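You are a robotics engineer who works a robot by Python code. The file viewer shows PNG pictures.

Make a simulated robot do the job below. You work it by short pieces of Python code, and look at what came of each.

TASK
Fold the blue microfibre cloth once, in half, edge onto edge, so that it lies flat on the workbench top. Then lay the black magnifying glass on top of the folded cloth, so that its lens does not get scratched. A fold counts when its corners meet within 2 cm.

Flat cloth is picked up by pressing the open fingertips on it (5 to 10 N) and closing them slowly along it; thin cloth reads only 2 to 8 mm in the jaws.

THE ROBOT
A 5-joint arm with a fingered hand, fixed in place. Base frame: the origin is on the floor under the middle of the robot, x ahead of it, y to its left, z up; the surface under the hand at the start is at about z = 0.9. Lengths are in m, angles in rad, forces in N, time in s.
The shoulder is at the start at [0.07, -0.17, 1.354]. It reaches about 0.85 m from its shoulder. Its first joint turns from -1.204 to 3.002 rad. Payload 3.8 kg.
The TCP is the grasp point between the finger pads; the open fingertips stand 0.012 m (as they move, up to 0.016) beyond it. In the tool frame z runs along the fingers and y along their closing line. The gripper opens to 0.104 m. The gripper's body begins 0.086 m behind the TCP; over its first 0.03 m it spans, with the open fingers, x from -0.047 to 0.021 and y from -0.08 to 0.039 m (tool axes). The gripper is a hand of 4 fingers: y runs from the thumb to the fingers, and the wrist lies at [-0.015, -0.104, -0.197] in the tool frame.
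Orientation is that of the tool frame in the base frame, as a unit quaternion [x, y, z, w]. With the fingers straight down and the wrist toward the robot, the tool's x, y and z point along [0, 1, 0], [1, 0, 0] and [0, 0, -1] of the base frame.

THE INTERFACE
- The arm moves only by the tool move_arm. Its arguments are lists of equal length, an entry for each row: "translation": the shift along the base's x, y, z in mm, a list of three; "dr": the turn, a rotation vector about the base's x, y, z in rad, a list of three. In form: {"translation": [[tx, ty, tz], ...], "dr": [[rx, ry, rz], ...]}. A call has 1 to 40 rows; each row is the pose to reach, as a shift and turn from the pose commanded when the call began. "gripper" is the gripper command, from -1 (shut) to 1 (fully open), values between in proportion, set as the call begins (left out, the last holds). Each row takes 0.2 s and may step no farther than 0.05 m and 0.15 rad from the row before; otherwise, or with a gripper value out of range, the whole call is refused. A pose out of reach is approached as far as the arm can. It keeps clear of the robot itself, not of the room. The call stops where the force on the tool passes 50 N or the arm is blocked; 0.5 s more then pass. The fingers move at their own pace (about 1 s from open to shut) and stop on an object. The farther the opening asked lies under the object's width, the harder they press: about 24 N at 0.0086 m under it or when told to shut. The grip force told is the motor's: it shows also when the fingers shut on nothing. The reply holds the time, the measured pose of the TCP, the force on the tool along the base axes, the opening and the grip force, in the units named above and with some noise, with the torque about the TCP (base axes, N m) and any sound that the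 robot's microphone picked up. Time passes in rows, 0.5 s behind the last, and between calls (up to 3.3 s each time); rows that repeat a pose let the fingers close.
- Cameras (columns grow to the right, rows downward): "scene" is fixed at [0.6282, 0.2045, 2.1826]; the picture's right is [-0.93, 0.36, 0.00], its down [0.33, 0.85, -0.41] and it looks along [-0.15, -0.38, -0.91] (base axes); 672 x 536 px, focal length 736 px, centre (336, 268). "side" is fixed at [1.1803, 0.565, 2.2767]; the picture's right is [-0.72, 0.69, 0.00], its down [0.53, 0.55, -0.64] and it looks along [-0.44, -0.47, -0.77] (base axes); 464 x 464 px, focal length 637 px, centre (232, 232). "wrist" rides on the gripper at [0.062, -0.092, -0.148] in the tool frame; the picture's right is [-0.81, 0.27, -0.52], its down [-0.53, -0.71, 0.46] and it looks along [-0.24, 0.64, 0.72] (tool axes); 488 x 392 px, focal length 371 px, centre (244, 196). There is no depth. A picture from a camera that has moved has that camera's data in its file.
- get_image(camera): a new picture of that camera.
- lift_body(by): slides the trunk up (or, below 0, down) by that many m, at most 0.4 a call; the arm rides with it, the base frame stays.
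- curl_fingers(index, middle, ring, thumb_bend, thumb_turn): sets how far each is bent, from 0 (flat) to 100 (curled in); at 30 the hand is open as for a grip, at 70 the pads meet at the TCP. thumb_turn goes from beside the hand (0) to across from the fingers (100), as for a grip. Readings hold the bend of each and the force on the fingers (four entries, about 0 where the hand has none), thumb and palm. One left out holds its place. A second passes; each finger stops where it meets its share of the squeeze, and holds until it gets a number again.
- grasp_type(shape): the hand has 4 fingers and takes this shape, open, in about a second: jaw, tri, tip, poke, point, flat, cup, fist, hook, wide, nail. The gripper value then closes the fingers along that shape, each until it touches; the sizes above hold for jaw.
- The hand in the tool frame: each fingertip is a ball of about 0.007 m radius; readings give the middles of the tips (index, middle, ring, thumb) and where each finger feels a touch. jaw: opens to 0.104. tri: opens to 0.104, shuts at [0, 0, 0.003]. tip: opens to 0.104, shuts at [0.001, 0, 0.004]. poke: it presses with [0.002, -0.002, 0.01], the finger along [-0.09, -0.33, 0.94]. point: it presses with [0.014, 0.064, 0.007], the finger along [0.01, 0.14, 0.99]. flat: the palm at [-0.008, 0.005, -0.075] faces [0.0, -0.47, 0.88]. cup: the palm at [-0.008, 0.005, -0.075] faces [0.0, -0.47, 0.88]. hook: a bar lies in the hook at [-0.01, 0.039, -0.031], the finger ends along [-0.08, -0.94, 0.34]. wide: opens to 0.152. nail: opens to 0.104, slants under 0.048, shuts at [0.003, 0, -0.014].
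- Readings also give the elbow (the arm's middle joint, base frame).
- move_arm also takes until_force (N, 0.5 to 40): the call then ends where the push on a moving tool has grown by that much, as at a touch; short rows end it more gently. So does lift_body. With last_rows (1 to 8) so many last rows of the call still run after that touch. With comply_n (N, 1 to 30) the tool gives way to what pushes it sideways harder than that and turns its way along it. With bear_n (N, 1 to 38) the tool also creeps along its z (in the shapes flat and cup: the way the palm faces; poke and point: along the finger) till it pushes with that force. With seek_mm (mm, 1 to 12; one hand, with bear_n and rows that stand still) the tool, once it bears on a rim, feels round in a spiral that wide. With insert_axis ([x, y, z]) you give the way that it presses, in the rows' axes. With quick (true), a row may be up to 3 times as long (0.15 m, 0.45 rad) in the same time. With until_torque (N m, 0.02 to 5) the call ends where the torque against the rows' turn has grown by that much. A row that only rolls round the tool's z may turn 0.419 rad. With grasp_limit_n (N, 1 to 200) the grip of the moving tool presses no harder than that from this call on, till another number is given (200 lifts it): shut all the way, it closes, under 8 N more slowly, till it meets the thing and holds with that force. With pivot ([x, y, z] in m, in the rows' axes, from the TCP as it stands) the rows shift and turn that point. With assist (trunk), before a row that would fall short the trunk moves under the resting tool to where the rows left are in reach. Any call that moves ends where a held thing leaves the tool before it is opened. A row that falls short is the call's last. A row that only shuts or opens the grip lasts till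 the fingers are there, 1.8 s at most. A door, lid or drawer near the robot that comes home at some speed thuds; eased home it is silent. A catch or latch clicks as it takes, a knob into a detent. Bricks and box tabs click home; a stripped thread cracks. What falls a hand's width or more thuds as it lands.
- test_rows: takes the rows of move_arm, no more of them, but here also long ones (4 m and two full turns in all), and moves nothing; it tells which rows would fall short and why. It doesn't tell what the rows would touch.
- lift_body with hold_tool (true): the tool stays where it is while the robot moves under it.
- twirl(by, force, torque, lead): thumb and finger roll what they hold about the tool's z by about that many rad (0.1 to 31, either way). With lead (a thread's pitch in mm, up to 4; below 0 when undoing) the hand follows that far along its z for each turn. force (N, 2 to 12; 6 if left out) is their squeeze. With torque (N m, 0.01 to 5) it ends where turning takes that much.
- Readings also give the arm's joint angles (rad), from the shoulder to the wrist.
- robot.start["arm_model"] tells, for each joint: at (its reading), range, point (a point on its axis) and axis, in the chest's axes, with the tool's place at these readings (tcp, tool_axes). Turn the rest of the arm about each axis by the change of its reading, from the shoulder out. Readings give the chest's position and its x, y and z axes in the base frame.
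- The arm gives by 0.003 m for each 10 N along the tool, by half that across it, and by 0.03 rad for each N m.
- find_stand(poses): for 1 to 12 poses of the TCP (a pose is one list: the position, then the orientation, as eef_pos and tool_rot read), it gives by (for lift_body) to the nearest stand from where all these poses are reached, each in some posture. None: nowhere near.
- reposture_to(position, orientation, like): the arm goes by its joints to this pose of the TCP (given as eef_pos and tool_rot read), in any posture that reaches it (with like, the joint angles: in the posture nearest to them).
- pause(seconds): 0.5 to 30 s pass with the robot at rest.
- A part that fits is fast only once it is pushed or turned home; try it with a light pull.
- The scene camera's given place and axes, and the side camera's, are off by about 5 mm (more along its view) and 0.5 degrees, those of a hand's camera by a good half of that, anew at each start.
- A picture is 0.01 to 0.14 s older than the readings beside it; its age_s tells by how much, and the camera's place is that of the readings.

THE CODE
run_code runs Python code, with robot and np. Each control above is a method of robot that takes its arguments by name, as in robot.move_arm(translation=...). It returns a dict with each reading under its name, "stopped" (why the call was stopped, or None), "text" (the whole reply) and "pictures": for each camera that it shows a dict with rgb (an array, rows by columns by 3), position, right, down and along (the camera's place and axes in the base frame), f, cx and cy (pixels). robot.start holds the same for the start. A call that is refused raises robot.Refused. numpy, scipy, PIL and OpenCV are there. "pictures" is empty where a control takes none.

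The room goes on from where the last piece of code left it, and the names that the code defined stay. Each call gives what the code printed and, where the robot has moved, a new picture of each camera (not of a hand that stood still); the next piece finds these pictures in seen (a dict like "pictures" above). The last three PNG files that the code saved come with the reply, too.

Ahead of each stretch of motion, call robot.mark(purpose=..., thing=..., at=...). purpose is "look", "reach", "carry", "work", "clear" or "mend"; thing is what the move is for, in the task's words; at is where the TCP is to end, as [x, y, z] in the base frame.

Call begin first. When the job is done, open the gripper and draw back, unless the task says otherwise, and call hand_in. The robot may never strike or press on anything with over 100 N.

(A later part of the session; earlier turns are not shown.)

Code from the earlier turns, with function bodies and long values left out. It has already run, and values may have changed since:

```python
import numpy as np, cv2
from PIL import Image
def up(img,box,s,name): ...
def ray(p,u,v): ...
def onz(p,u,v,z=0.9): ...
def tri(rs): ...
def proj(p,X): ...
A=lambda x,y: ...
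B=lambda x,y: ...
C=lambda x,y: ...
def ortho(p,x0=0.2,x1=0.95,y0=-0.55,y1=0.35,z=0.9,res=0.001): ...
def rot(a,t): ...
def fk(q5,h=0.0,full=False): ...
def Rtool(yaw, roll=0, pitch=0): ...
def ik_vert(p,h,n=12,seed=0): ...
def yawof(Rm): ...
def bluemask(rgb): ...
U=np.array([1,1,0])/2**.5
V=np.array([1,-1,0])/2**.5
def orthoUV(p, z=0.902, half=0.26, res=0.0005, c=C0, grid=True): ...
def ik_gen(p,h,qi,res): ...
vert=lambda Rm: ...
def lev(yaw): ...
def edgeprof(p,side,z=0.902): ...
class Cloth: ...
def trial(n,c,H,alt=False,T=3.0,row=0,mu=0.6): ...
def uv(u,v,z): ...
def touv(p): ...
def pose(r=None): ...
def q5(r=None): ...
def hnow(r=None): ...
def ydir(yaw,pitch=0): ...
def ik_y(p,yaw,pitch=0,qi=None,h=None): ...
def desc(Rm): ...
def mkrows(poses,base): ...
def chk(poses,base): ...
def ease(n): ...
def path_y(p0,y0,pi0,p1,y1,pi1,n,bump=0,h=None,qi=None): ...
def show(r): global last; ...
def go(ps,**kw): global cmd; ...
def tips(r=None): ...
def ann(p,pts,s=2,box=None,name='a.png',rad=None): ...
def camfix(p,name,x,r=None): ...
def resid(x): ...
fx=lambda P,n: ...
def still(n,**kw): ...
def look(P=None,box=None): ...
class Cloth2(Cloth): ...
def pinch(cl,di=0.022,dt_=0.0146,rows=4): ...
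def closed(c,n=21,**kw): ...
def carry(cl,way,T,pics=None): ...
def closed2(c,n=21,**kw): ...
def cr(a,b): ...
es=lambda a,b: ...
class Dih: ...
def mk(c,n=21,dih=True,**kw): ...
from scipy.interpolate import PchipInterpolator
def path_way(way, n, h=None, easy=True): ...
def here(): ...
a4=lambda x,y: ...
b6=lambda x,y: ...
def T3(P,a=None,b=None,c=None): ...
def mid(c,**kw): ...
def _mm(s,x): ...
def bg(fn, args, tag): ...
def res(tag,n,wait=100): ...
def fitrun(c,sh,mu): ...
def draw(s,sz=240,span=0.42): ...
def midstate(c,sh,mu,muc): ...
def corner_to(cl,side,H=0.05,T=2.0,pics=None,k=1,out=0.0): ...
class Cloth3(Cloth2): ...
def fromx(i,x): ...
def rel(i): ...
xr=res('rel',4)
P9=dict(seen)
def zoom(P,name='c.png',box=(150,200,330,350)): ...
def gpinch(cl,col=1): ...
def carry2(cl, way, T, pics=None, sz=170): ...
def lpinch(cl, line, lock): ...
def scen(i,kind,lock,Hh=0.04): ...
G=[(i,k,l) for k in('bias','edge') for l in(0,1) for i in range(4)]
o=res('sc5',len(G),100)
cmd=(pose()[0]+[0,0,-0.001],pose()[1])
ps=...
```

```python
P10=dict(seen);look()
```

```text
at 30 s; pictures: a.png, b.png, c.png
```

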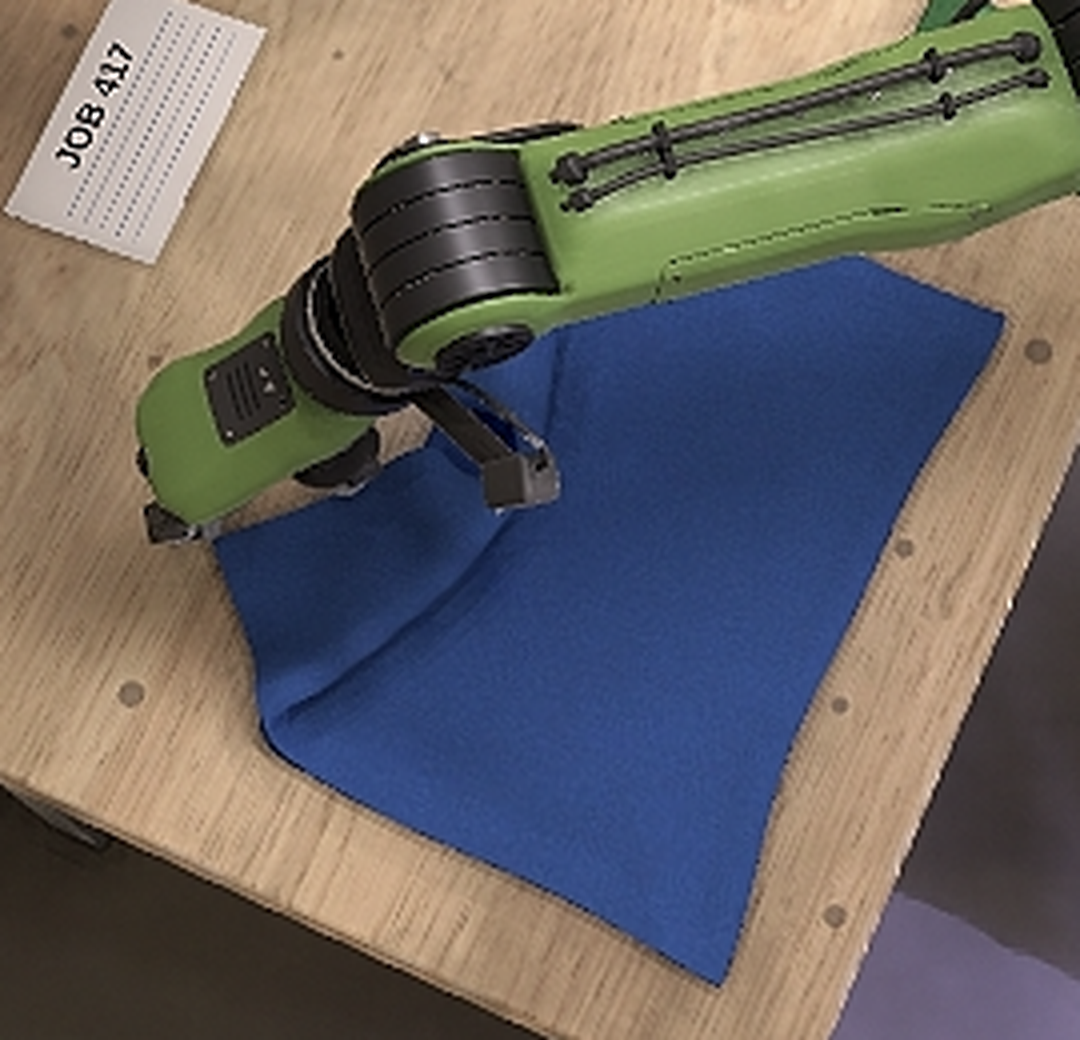

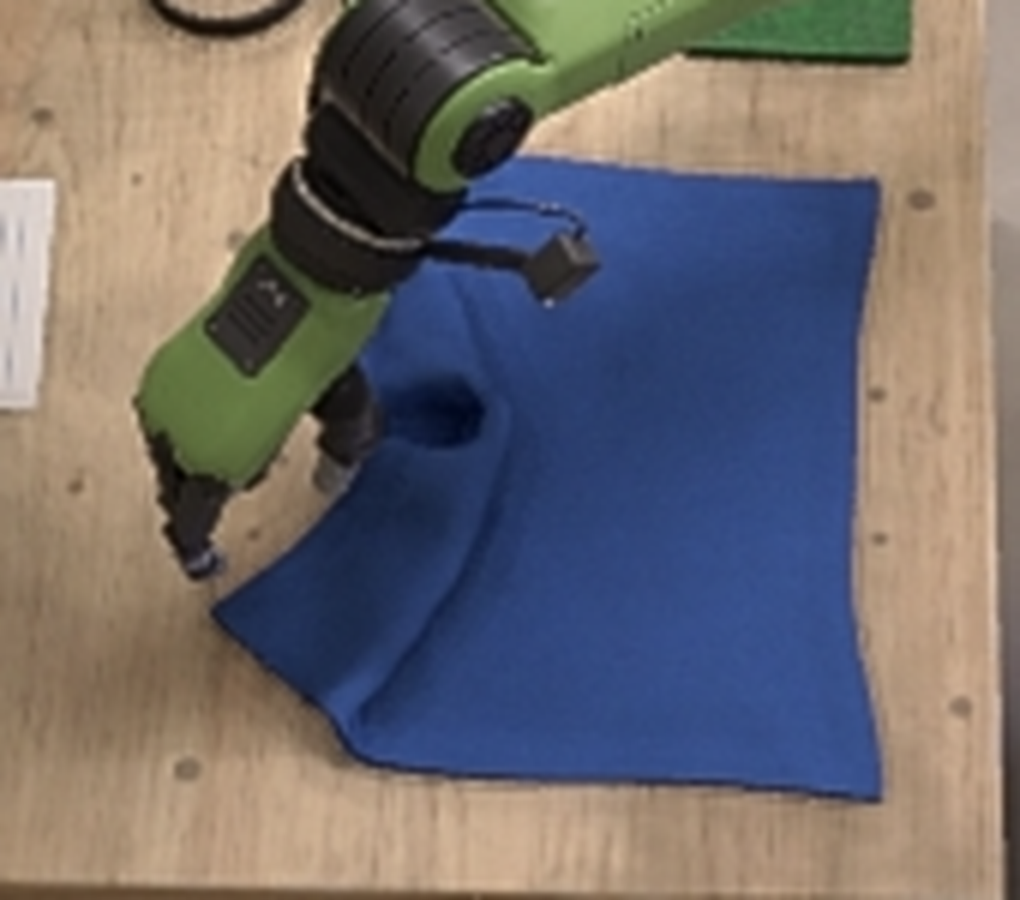

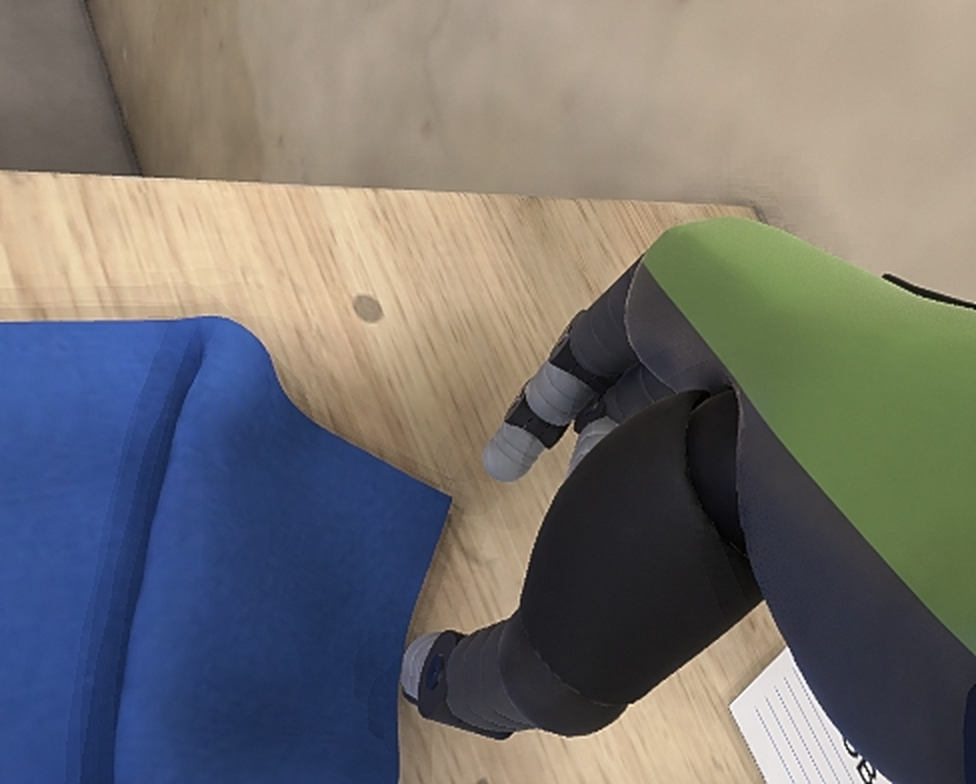

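```python
print('F',T3(P10,(214,541),(209,613),(452,497)))
def curve3(P,camA,ptsA,camB,polyB):
    pb=np.array(polyB,float);t=np.linspace(0,len(pb)-1,300);pb=np.c_[np.interp(t,range(len(pb)),pb[:,0]),np.interp(t,range(len(pb)),pb[:,1])]
    for a in ptsA:
        best=min((tri([ray(fx(P,camA),*a),ray(fx(P,camB),*b)]) for b in pb),key=lambda z:z[1][0]);print(touv(best[0]),best[1])
curve3(P10,'wrist',[C(436,545),C(420,595),C(408,635),C(399,710),C(398,775)],'side',[b6(209,613),b6(260,577),b6(300,548),b6(330,517),b6(355,485),b6(380,445)])
print('side edge');curve3(P10,'wrist',[C(400,470),C(340,437),C(295,405),C(270,362)],'side',[b6(209,613),b6(260,652),b6(310,692),b6(335,722)])
w=fx(P10,'wrist')
Image.fromarray(orthoUV(w,0.905,0.1,0.00025,c=uv(0.06,0.1,0.9))).save('b.png')
```

```text
F (array([0.0775, 0.1278, 0.9031]), [0.0004, 0.0003, 0.0003])
[0.0657 0.1217 0.8948] [0.0, 0.0]
[0.0532 0.1139 0.8883] [0.0, 0.0]
[0.0434 0.1087 0.882 ] [0.0, 0.0]
[0.0189 0.1228 0.8345] [0.0, 0.0]
[0.0219 0.0581 0.9462] [0.0, 0.0]
side edge
[0.0902 0.1128 0.9039] [0.0001, 0.0001]
[0.1041 0.0962 0.9051] [0.0001, 0.0001]
[0.1154 0.0842 0.9079] [0.0001, 0.0001]
[0.1262 0.0771 0.9159] [0.0, 0.0]
at 30 s; pictures: b.png
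```

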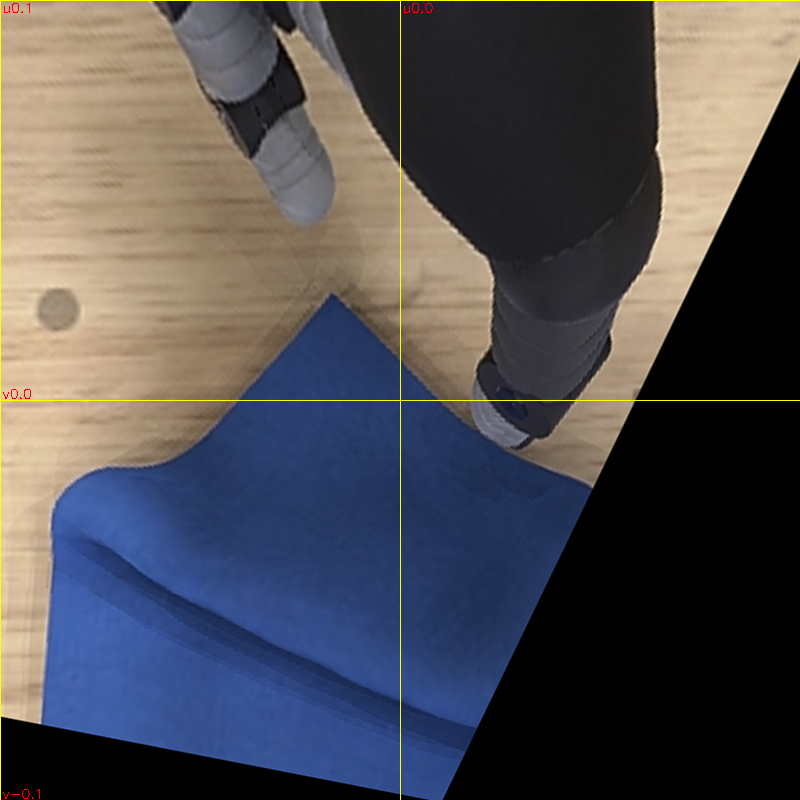

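```python
tgt=cmd[0]-0.0005*U-0.008*V
ps=[]
for t,z in zip((0.6,1,1,1),(0.938,0.927,0.919,0.911)):
    p=cmd[0]+(tgt-cmd[0])*t; p[2]=z
    q,Rm,e=ik_y(p,-2,2.0); ps.append((p,Rm))
r=go(ps,until_force=3)
robot.mark(purpose='work',thing='blue microfibre cloth (left corner onto its mate)',at=uv(0.11,-0.13,0.92).tolist())
r=still(4,bear_n=7.5,insert_axis=[0,0,-1])
```

```text
t 32.1 stop stopped in row 4: the force on the tool changed by as much as was asked; the commanded pose now lies on the row's line, as far along as the tool got uvz [0.0593 0.093  0.9163] yaw -1.8 pitch 1.6 roll -3.1 F [0.7, -0.5, 1.1] T [0.0, 0.04, 0.05] w 0.0471 ff 0.1 [0.1, 0.0, 0.0, 0.1, 0.1, 0.1] bend [52.0, 93.0, 95.0, 52.0, 100.0]
  tips uvz [[0.0797, 0.1156, 0.9125], [0.051, 0.0935, 0.9639], [0.0375, 0.1016, 0.9723], [0.0371, 0.07, 0.9135]]
t 33.2 stop None uvz [0.0592 0.093  0.9148] yaw -1.8 pitch 1.5 roll -3.2 F [0.3, -0.3, 6.6] T [-0.01, 0.23, 0.04] w 0.0477 ff 0.1 [0.1, 0.0, 0.1, 0.0, 0.1, 0.1] bend [52.0, 93.0, 95.0, 52.0, 100.0]
  tips uvz [[0.0795, 0.1156, 0.9109], [0.051, 0.0935, 0.9624], [0.0374, 0.1016, 0.9708], [0.0392, 0.0708, 0.9106]]
at 33 s; pictures: scene, wrist, side
```

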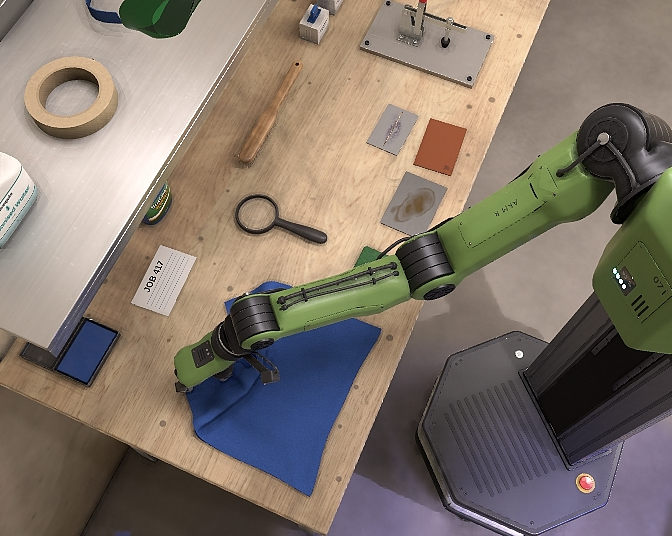

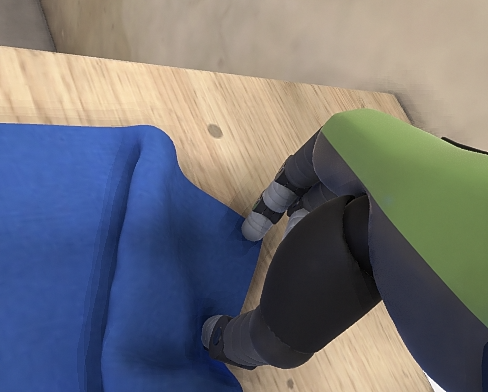

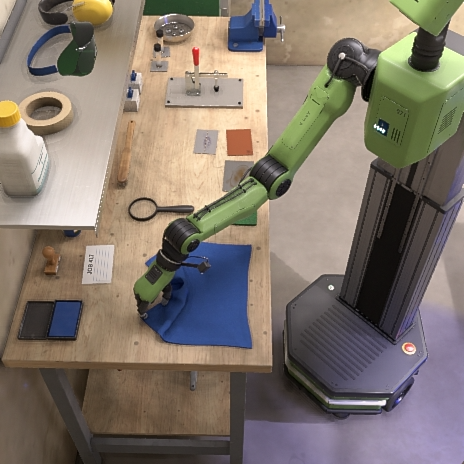

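```python
xa=pose()[1][:,0]; drv=np.array([0,1.,0])*np.radians(1.0)
r=robot.move_arm(translation=[[0,0,0]]*2,dr=[drv.tolist()]*2,bear_n=8,insert_axis=[0,0,-1]);show(r)
r=still(4,bear_n=8,insert_axis=[0,0,-1],gripper=-0.5)
```

```text
t 33.8 stop None uvz [0.0593 0.093  0.9145] yaw -1.8 pitch 0.9 roll -3.3 F [0.7, -0.1, 7.8] T [0.01, 0.2, 0.03] w 0.0478 ff 0.0 [0.1, 0.0, 0.0, 0.1, 0.0, 0.0] bend [52.0, 93.0, 95.0, 51.0, 100.0]
  tips uvz [[0.0796, 0.1156, 0.9103], [0.0515, 0.0938, 0.9622], [0.038, 0.102, 0.9706], [0.0393, 0.0707, 0.9106]]
t 35.3 stop None uvz [0.0593 0.0925 0.9121] yaw -1.8 pitch 1.0 roll -3.2 F [-0.4, 0.7, 6.4] T [0.04, 0.05, 0.03] w 0.0218 ff 2.6 [0.1, 0.1, 0.0, 0.0, 0.0, 0.1] bend [67.0, 100.0, 100.0, 61.0, 100.0]
  tips uvz [[0.0678, 0.1012, 0.91], [0.0519, 0.0934, 0.9696], [0.0383, 0.1022, 0.9769], [0.0501, 0.0826, 0.9107]]
at 35 s; pictures: scene, wrist, side
```

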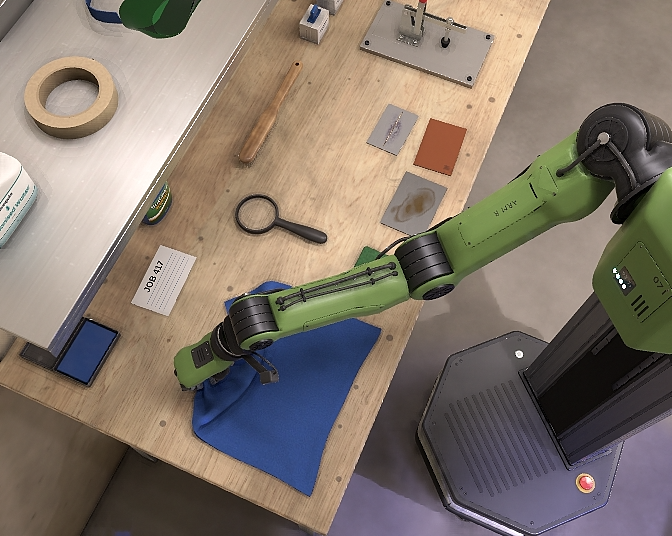

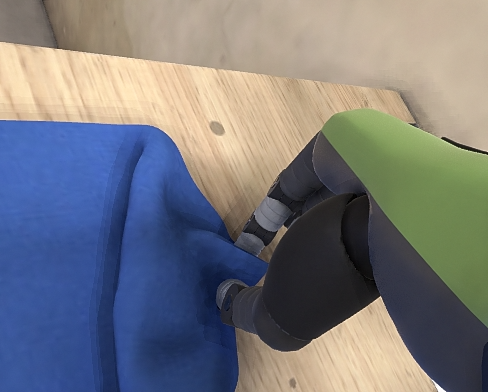

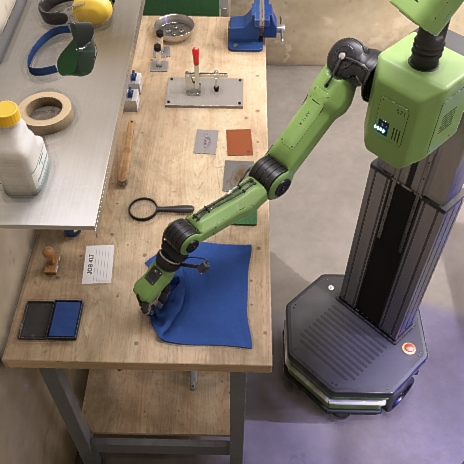

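```python
r=still(3,bear_n=5,insert_axis=[0,0,-1],gripper=-1)
d=np.linalg.norm(np.subtract(r['fingertips'][0],r['fingertips'][3]));print('tip distance',d)
for yaw in(30,38,45):
    q,Rm,e=ik_y(uv(0.11,-0.135,0.92),yaw,0);print(desc(Rm),q,e)
if d>0.016:
    cmd=(pose()[0]+[0,0,-0.0015],pose()[1])
    ps=path_way([here(),(0.062,0.078,0.937,2,0.5),(0.073,0.035,0.953,12,0),(0.088,-0.035,0.953,25,0)],10)
    print(desc(ps[-1][1]),chk(ps,cmd));r=go(ps)
```

```text
t 36.4 stop None uvz [0.0592 0.0921 0.9122] yaw -1.8 pitch 1.0 roll -3.2 F [-1.0, -0.1, 6.2] T [0.04, 0.03, -0.01] w 0.016 ff 7.6 [0.1, 0.0, 0.1, 0.0, 0.1, 0.0] bend [70.0, 100.0, 100.0, 64.0, 100.0]
  tips uvz [[0.0656, 0.0978, 0.9098], [0.0528, 0.0918, 0.9702], [0.0391, 0.1024, 0.9782], [0.053, 0.0847, 0.9107]]
tip distance 0.018241984541162184
yaw 30.0 pitch -0.0 roll -2.7 [ 0.364  -0.2782  1.5091 -1.2863 -0.519 ] 1.6335492671364485e-06
yaw 38.0 pitch -0.0 roll -8.4 [ 0.354  -0.2905  1.5185 -1.2774 -0.6953] 1.6353327268519597e-06
yaw 45.0 pitch -0.0 roll -14.2 [ 0.3321 -0.3039  1.5383 -1.2537 -0.861 ] 1.6334955528322243e-06
yaw 25.0 pitch -0.0 roll -10.3 (np.float64(0.0195190288768611), 0.0749764097223873)
t 39.5 stop None uvz [ 0.0867 -0.0342  0.9529] yaw 25.1 pitch -0.3 roll -10.2 F [-0.9, 0.2, 0.1] T [0.0, -0.01, -0.02] w 0.0109 ff 7.1 [0.0, 0.1, 0.1, 0.0, 0.0, 0.0] bend [69.0, 100.0, 100.0, 67.0, 100.0]
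  tips uvz [[0.0954, -0.0313, 0.9503], [0.0845, -0.0379, 1.0111], [0.0776, -0.0232, 1.0212], [0.079, -0.0378, 0.9509]]
at 40 s; pictures: scene, wrist, side
```

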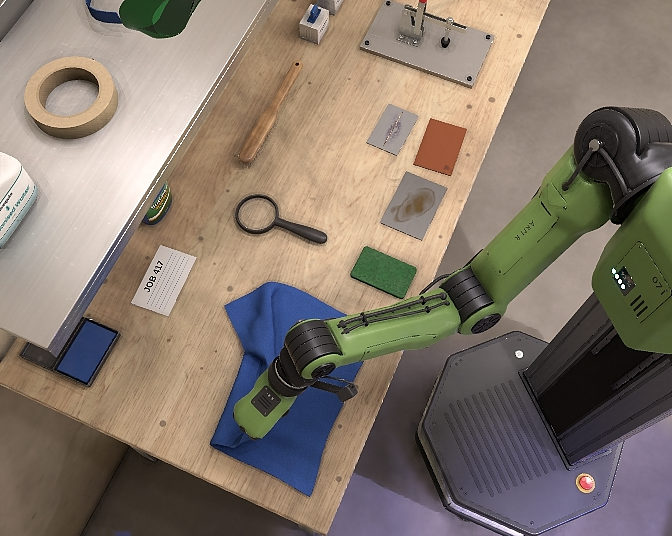

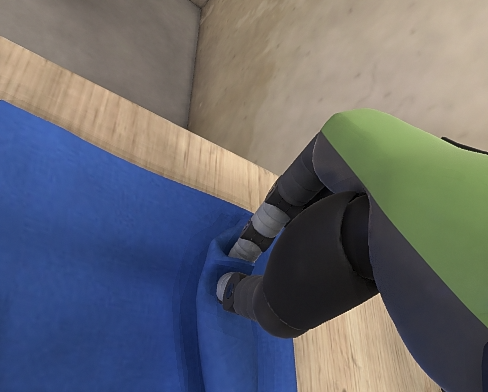

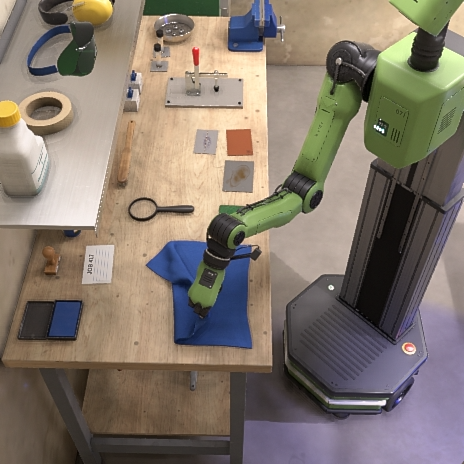

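```python
P11=dict(seen);look()
```

```text
at 40 s; pictures: a.png, b.png, c.png
```

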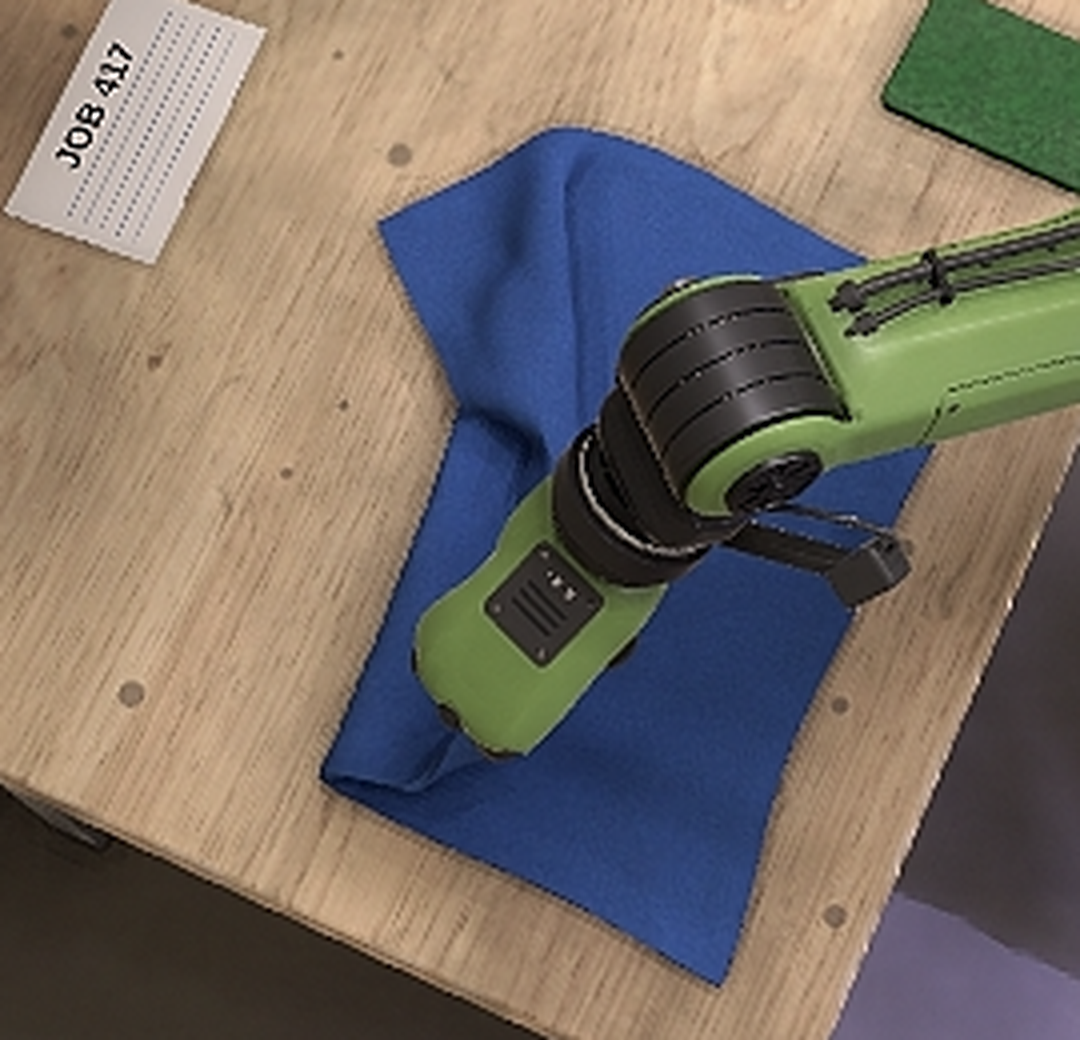

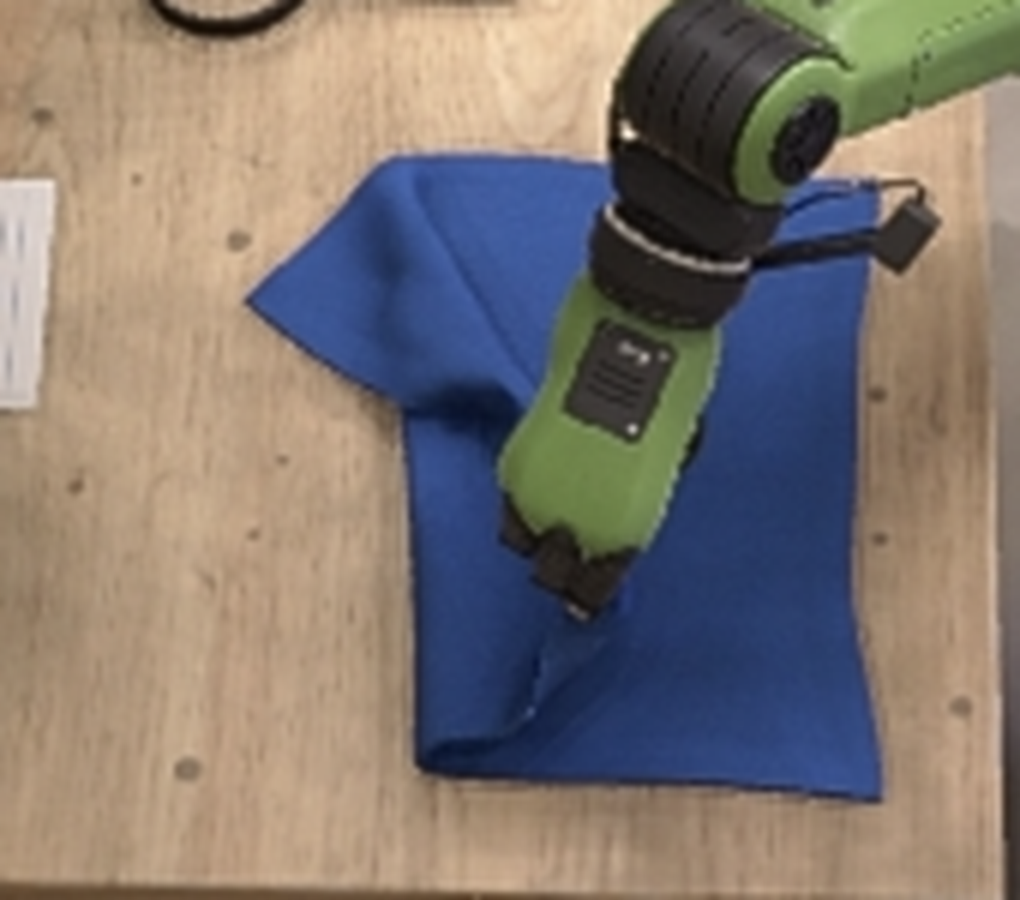

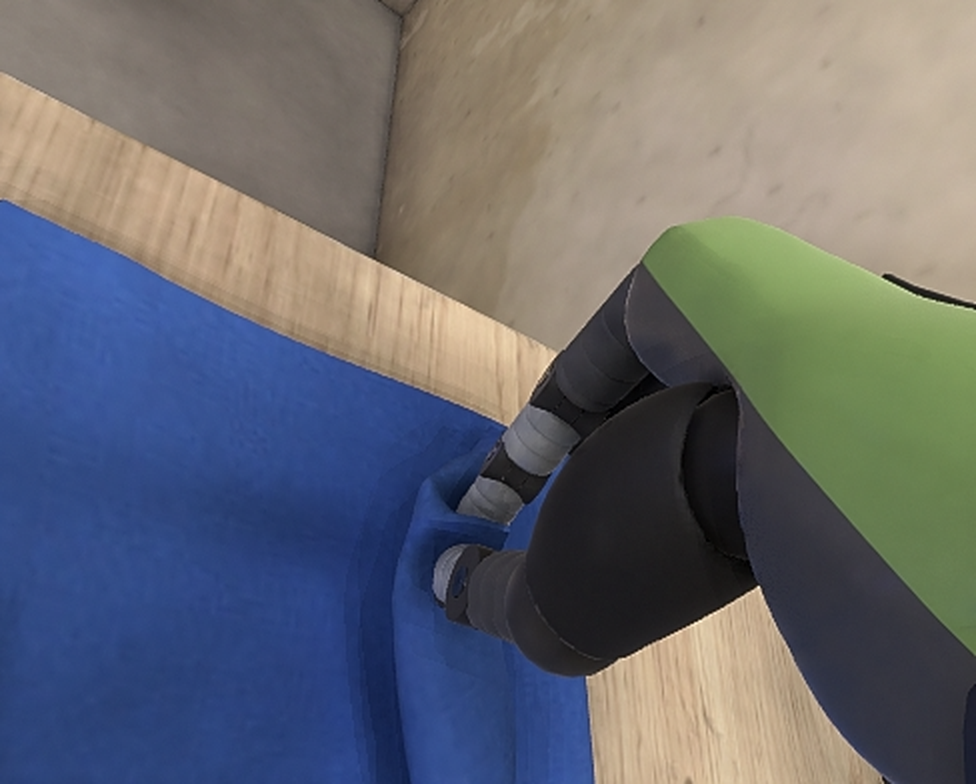

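```python
print('R',T3(P11,(378,224),(245,300)),'fold end',T3(P11,(321,774),(417,766)),'foldmid',T3(P11,(458,415),(402,408)),'hem',T3(P11,(425,787),(525,722)))
Image.fromarray(orthoUV(fx(P11,'scene'),0.91,0.21,0.0006)).save('b.png')
def newc(par,x=None):
    c,sh,mu,muc=par;cl=mk(c,mu=mu,shear=sh);cl.__class__=Cloth3;cl.muc=muc
    if x is not None: cl.x=x.copy()
    return cl
def carry3(cl,way,T,pics=None,sz=150,k=3):
    # rows: x,y,z,yaw change,roll change (about the closing line cl.d)
    way=np.array(way,float);d=np.r_[0,np.cumsum(np.linalg.norm(np.diff(way[:,:3],axis=0),axis=1)+1e-6)];p0=cl.x[cl.ids].copy();c0=p0[:2].mean(0);F=PchipInterpolator(d/d[-1],way)(np.linspace(0,1,201))
    ax=p0[0]-p0[1] if len(p0)>1 else np.array([1.,0,0])
    Pp=np.array([(p0-c0)@(rot(np.array([0,0,1.]),w[3])@rot(ax,w[4])).T+w[:3] for w in F])
    def f(t):
        j=min(199,int(t*200));return Pp[j]+(Pp[j+1]-Pp[j])*(t*200-j)
    for a in range(k):
        cl.run(T/k,cl.ids,lambda t:f((a+t)/k))
        if pics is not None:pics.append(cl.draw(sz))
    q=cl.x[cl.ids].copy();cl.run(0.25,cl.ids,lambda t:q)
def M_(cl,u,v,z): # real uvz -> model, anchored on the front edge
    return np.array([cl.x[-11,0]-(v+0.154),u,z-0.903])
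def hist(*par):
    cl=closed(par[0],mu=par[2],shear=par[1]);cl=newc(par,cl.x);cl.ids=[31,73];r=[]
    carry(cl,[(0,0,0),(0.013,0,0.023),(0.048,0,0.039),(0.108,0,0.041),(0.117,0,0.02)],1.7);cl.run(0.6);r.append(cl.draw(150));xa=cl.x.copy()
    lpinch(cl,[41-k for k in range(5)],1);c0=cl.x[cl.ids[:2]].mean(0)
    carry3(cl,[np.r_[c0,0,0],np.r_[c0+[0.014,0.003,0.025],0.07,0],np.r_[c0+[0.057,0.014,0.041],0.24,-0.05],np.r_[c0+[0.126,0.0275,0.041],0.47,-0.12]],1.4,r,k=1)
    return np.hstack(r),xa,cl.x.copy(),cl.ids
GP=[(c,sh,mu,muc) for c in(0.012,0.0145,0.017) for sh in(0.2,) for mu,muc in((0.35,0.35),(0.6,0.6),(0.6,1.0),(1.0,1.0))]
pr=bg(hist,GP,'h1');oh=res('h1',len(GP),115);print(sum(x is not None for x in oh))
```

```text
R (array([-0.0852,  0.1299,  0.9039]), [0.0001, 0.0001]) fold end (array([0.149 , 0.0359, 0.9041]), [0.0011, 0.0011]) foldmid (array([-0.0132,  0.0514,  0.9242]), [0.0013, 0.0013]) hem (array([ 0.1378, -0.0092,  0.9209]), [0.0, 0.0])
12
at 40 s; pictures: b.png
```

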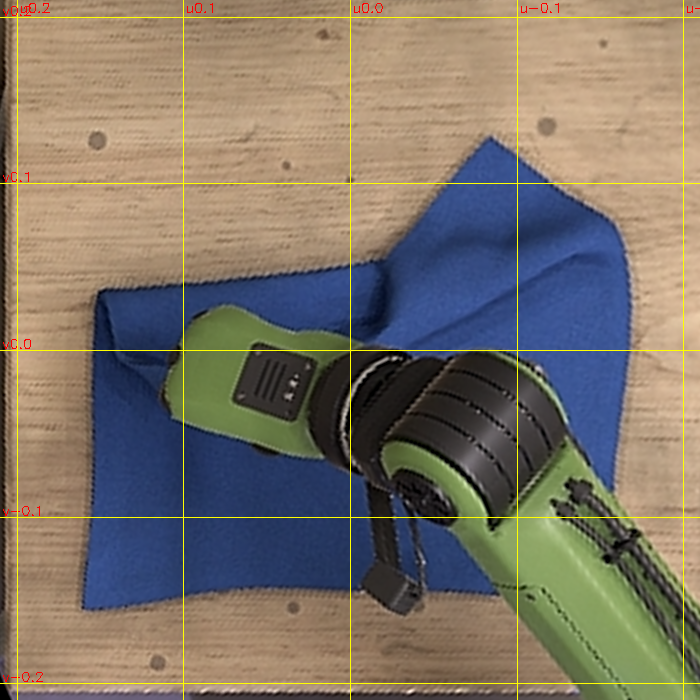

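```python
oh=res('h1',len(GP),100)
def touvm(x,i): return np.round([x[i,1],x[-11,0]-x[i,0]-0.154,x[i,2]],3)
for g,(im,xa,x,ids) in zip(GP,oh):
    s=x[20::21];k=np.argmin(s[:,0]);print(g,'R before',touvm(xa,0),'R now',touvm(x,0),'fold end',touvm(x,20+21*k),'L moved',np.round(x[-1]-xa[-1],3))
Image.fromarray(np.vstack([np.hstack([q[0] for q in oh[i*4:i*4+4]]) for i in range(3)])).save('a.png')
```

```text
(0.012, 0.2, 0.35, 0.35) R before [-0.101  0.105 -0.   ] R now [-0.115  0.078 -0.   ] fold end [0.169 0.009 0.01 ] L moved [0.014 0.    0.   ]
(0.012, 0.2, 0.6, 0.6) R before [-0.097  0.108  0.   ] R now [-0.121  0.059  0.   ] fold end [0.163 0.014 0.013] L moved [ 0.003 -0.     0.   ]
(0.012, 0.2, 0.6, 1.0) R before [-0.096  0.109  0.   ] R now [-0.09   0.073  0.   ] fold end [0.164 0.017 0.008] L moved [ 0.004 -0.     0.   ]
(0.012, 0.2, 1.0, 1.0) R before [-0.093  0.115  0.   ] R now [-0.084  0.074  0.   ] fold end [0.16  0.013 0.014] L moved [ 0. -0.  0.]
(0.0145, 0.2, 0.35, 0.35) R before [-0.086  0.115  0.   ] R now [-0.095  0.097  0.   ] fold end [0.16  0.015 0.013] L moved [ 0.001 -0.     0.   ]
(0.0145, 0.2, 0.6, 0.6) R before [-0.089  0.115  0.   ] R now [-0.115  0.084  0.   ] fold end [0.16  0.021 0.007] L moved [ 0. -0.  0.]
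(0.0145, 0.2, 0.6, 1.0) R before [-0.089  0.115  0.   ] R now [-0.099  0.106  0.   ] fold end [0.159 0.012 0.016] L moved [ 0. -0.  0.]
(0.0145, 0.2, 1.0, 1.0) R before [-0.091  0.115  0.   ] R now [-0.099  0.073  0.   ] fold end [0.16  0.022 0.   ] L moved [0. 0. 0.]
(0.017, 0.2, 0.35, 0.35) R before [-0.097  0.105  0.   ] R now [-0.148 -0.     0.01 ] fold end [0.163 0.016 0.011] L moved [ 0.003 -0.     0.   ]
(0.017, 0.2, 0.6, 0.6) R before [-0.089  0.111  0.   ] R now [-0.13   0.069  0.   ] fold end [0.16  0.013 0.015] L moved [ 0. -0.  0.]
(0.017, 0.2, 0.6, 1.0) R before [-0.089  0.112  0.   ] R now [-0.113  0.053  0.   ] fold end [0.161 0.021 0.005] L moved [ 0. -0.  0.]
(0.017, 0.2, 1.0, 1.0) R before [-0.089  0.123  0.   ] R now [-0.094  0.123  0.   ] fold end [0.159 0.012 0.015] L moved [ 0. -0.  0.]
at 40 s; pictures: a.png
```

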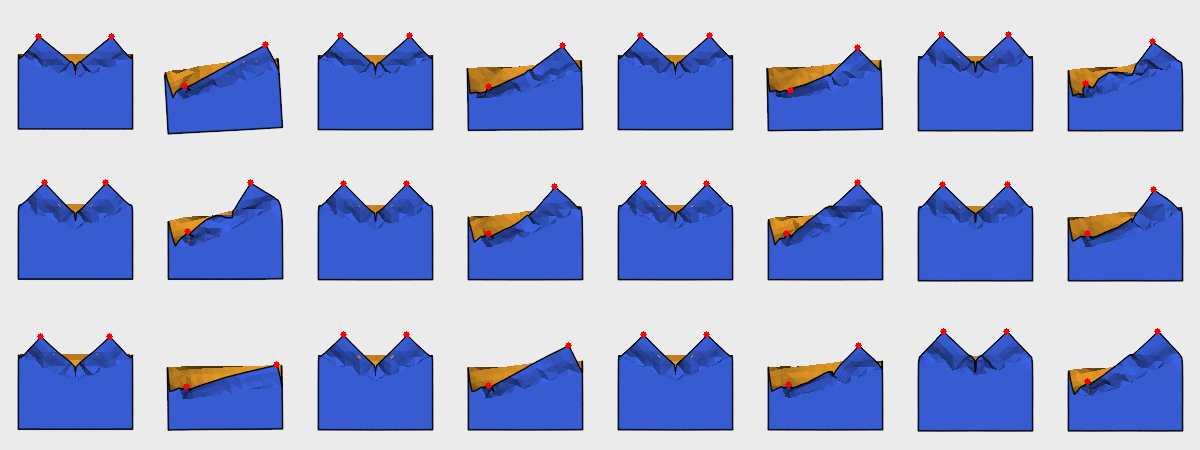

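```python
def cont(i,kind):
    im,xa,x,ids=oh[i];cl=newc(GP[i],x);cl.ids=ids;r=[];c0=cl.x[ids[:2]].mean(0);tg=M_(cl,0.112,-0.135,0.92)
    if kind=='low': way=[np.r_[c0,0,0],np.r_[(c0+tg)/2+[0,0,0.005],0.18,-0.03],np.r_[tg,0.35,-0.07]];T=1.2
    if kind=='roll': way=[np.r_[c0,0,0],np.r_[(c0+tg)/2+[0,0,0.005],0.35,-0.25],np.r_[tg,0.7,-0.5]];T=1.2
    if kind=='high': way=[np.r_[c0,0,0],np.r_[M_(cl,0.10,-0.07,1.02),0.18,-0.03],np.r_[M_(cl,0.11,-0.12,0.98),0.3,-0.05],np.r_[tg,0.35,-0.07]];T=2.0
    carry3(cl,way,T,r,k=1);cl.run(1.0);r.append(cl.draw(150));return np.hstack(r),cl.err(),cl.x.copy()
IS=[4,6,7,10,11];G=[(i,k) for i in IS for k in('low','roll','high')]
pr=bg(cont,G,'c1');oc=res('c1',len(G),115)
for g,x in zip(G,oc): print(GP[g[0]],g[1],x and x[1],x and touvm(x[2],0))
Image.fromarray(np.vstack([np.hstack([q[0] for q in oc[i*3:i*3+3]]) for i in range(5)])).resize((1350,1125)).save('a.png')
```

```text
(0.0145, 0.2, 0.35, 0.35) low [0.151 0.032] [-0.125 -0.005  0.006]
(0.0145, 0.2, 0.35, 0.35) roll [0.154 0.027] [-0.121 -0.003  0.016]
(0.0145, 0.2, 0.35, 0.35) high [0.183 0.071] [-0.093  0.041  0.   ]
(0.0145, 0.2, 0.6, 1.0) low [0.208 0.026] [-0.09   0.043  0.   ]
(0.0145, 0.2, 0.6, 1.0) roll [0.215 0.024] [-0.086  0.05   0.   ]
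(0.0145, 0.2, 0.6, 1.0) high [0.223 0.018] [-0.074  0.052  0.   ]
(0.0145, 0.2, 1.0, 1.0) low [0.173 0.038] [-0.112  0.012  0.006]
(0.0145, 0.2, 1.0, 1.0) roll [0.168 0.083] [-0.116  0.008  0.005]
(0.0145, 0.2, 1.0, 1.0) high [0.148 0.031] [-0.12  -0.011  0.004]
(0.017, 0.2, 0.6, 1.0) low [0.012 0.032] [-0.172 -0.153  0.   ]
(0.017, 0.2, 0.6, 1.0) roll [0.134 0.036] [-0.136 -0.021  0.009]
(0.017, 0.2, 0.6, 1.0) high [0.118 0.047] [-0.135 -0.038  0.007]
(0.017, 0.2, 1.0, 1.0) low [0.222 0.023] [-0.08   0.053  0.   ]
(0.017, 0.2, 1.0, 1.0) roll [0.224 0.024] [-0.079  0.055  0.   ]
(0.017, 0.2, 1.0, 1.0) high [0.268 0.05 ] [-0.038  0.085  0.   ]
at 40 s; pictures: a.png
```

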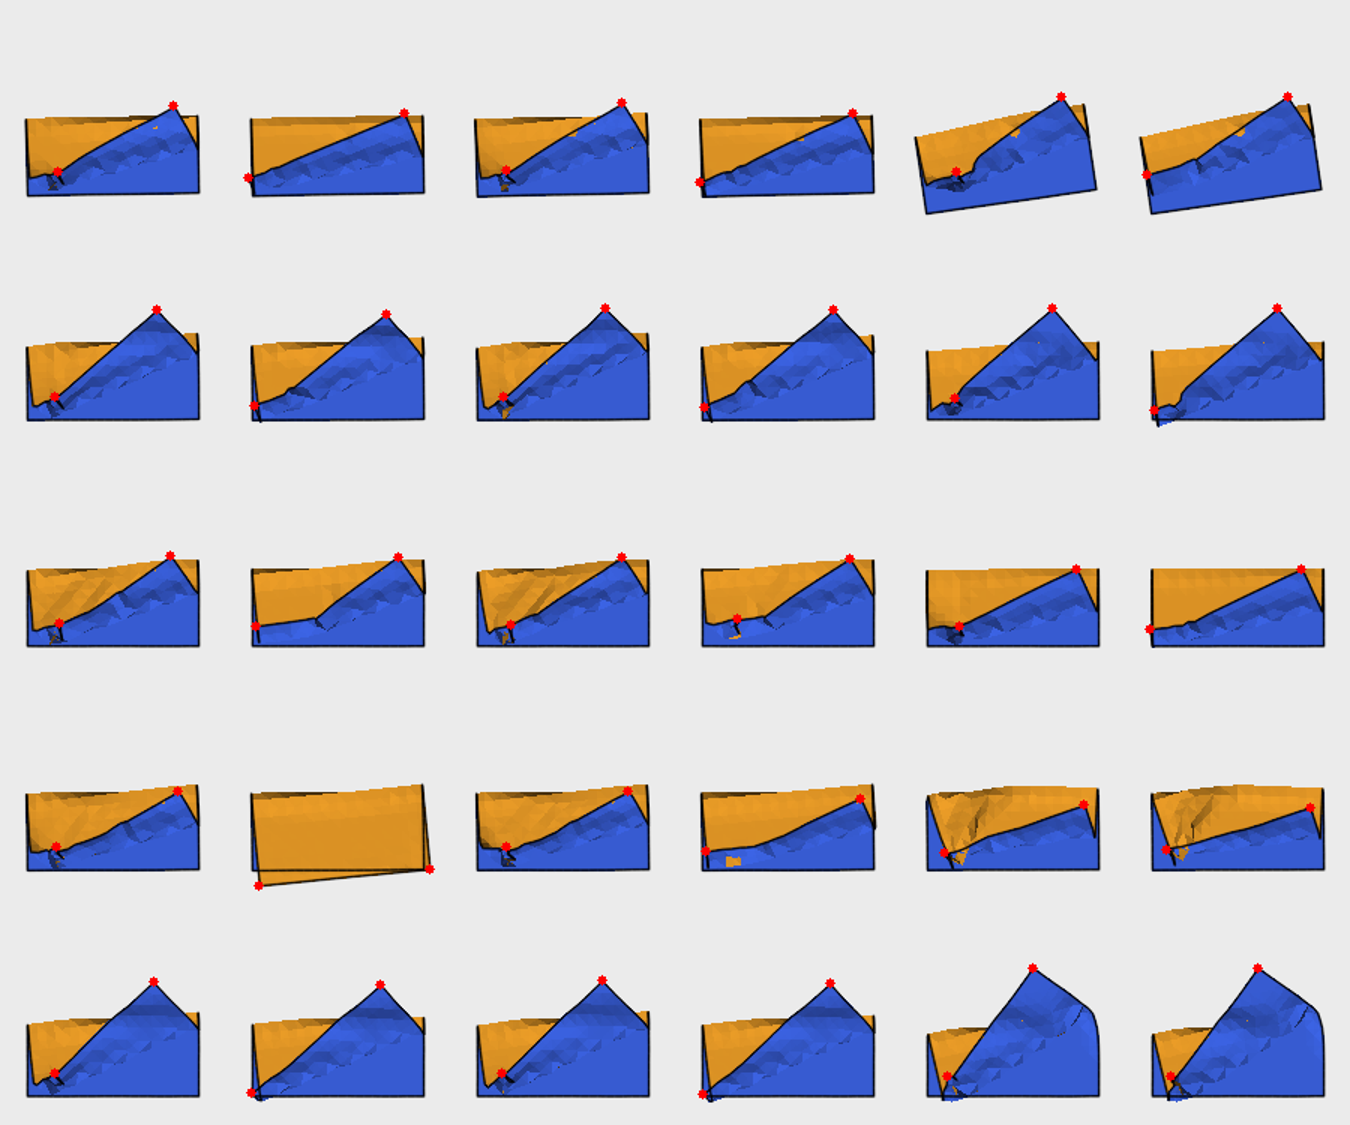

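```python
def cont2(i):
    im,xa,x,ids=oh[i];cl=newc(GP[i],x);cl.ids=ids;r=[];c0=cl.x[ids[:2]].mean(0);tg=M_(cl,0.112,-0.107,0.922)
    carry3(cl,[np.r_[c0,0,0],np.r_[(c0+tg)/2+[0,0,0.005],0.18,-0.03],np.r_[tg,0.35,-0.07]],1.0,r,k=1);cl.run(0.8);return cl.x.copy()
IS=[4,6,7,11];pr=bg(cont2,[(i,) for i in IS],'c2');x2=dict(zip(IS,res('c2',4)))
def myaw(d): return np.degrees(np.arctan2(d[1],-d[0]))-45   # model direction -> base yaw  (model X=-v, Y=u)
def second(i,kind,yaw1):
    cl=newc(GP[i],x2[i]);n=21;r=[cl.draw(130)]
    if kind=='along': line=[n+k for k in range(5)];tg=M_(cl,-0.115,-0.11,0.922)
    if kind=='across': line=[k*n+1 for k in range(5)];tg=M_(cl,-0.14,-0.098,0.922)
    ids=[line[0],line[1],line[3],line[4],line[2]];p0=cl.x[ids].copy();d=p0[3]-p0[0];d[2]=0;d/=np.linalg.norm(d);c_=(p0[0]+p0[3])/2;c_[2]=0.006;Z=np.array([0,0,1.]);h=0.016
    def f(t):
        a=t*np.radians(82);b=t*np.radians(55);w=h*np.cos(a);w2=h*np.cos(b)
        X=np.array([c_-(w+w2)*d,c_-w*d+Z*h*np.sin(b),c_+w*d+Z*h*np.sin(b),c_+(w+w2)*d,c_+Z*h*(np.sin(a)+np.sin(b))]);k=min(1,t*2);return X*k+p0*(1-k)
    cl.run(0.5,ids,f);cl.ids=[line[1],line[3],line[2]];yaw0=myaw(-d);c0=cl.x[cl.ids[:2]].mean(0)
    dy=np.radians(yaw1-yaw0);drl=np.radians(-0.75*(yaw1+4)+0.75*(yaw0+28));dd=tg-c0
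    carry3(cl,[np.r_[c0,0,0],np.r_[c0+dd*0.15+[0,0,0.025],0.15*dy,0.15*drl],np.r_[c0+dd*0.6+[0,0,0.03],0.6*dy,0.6*drl],np.r_[tg,dy,drl]],1.8,r,130,k=2);cl.run(1.0);r.append(cl.draw(130))
    return np.hstack(r),cl.err(),yaw0,cl.x.copy()
G=[(i,k,y) for k,y in(('along',-40),('along',0),('across',-40),('across',0)) for i in IS]
pr=bg(second,G,'s2');o=res('s2',len(G),95);print(sum(x is not None for x in o))
```

```text
16
at 40 s; pictures: none, as the robot has not moved
```

```python
o=res('s2',len(G),100)
for g,x in zip(G,o): print(g,x[1],round(x[2]))
Image.fromarray(np.hstack([np.vstack([x[0] for x in o[:8]]),np.vstack([x[0] for x in o[8:]])])).resize((1300,1300)).save('a.png')
```

```text
(4, 'along', -40) [0.068 0.12 ] -110
(6, 'along', -40) [0.062 0.112] -102
(7, 'along', -40) [0.073 0.076] -96
(11, 'along', -40) [0.009 0.097] -97
(4, 'along', 0) [0.008 0.005] -110
(6, 'along', 0) [0.093 0.02 ] -102
(7, 'along', 0) [0.093 0.075] -96
(11, 'along', 0) [0.017 0.095] -97
(4, 'across', -40) [0.089 0.12 ] -19
(6, 'across', -40) [0.08  0.114] -10
(7, 'across', -40) [0.027 0.011] -5
(11, 'across', -40) [0.014 0.02 ] -6
(4, 'across', 0) [0.095 0.093] -19
(6, 'across', 0) [0.066 0.109] -10
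(7, 'across', 0) [0.11  0.096] -5
(11, 'across', 0) [0.025 0.025] -6
at 40 s; pictures: a.png
```

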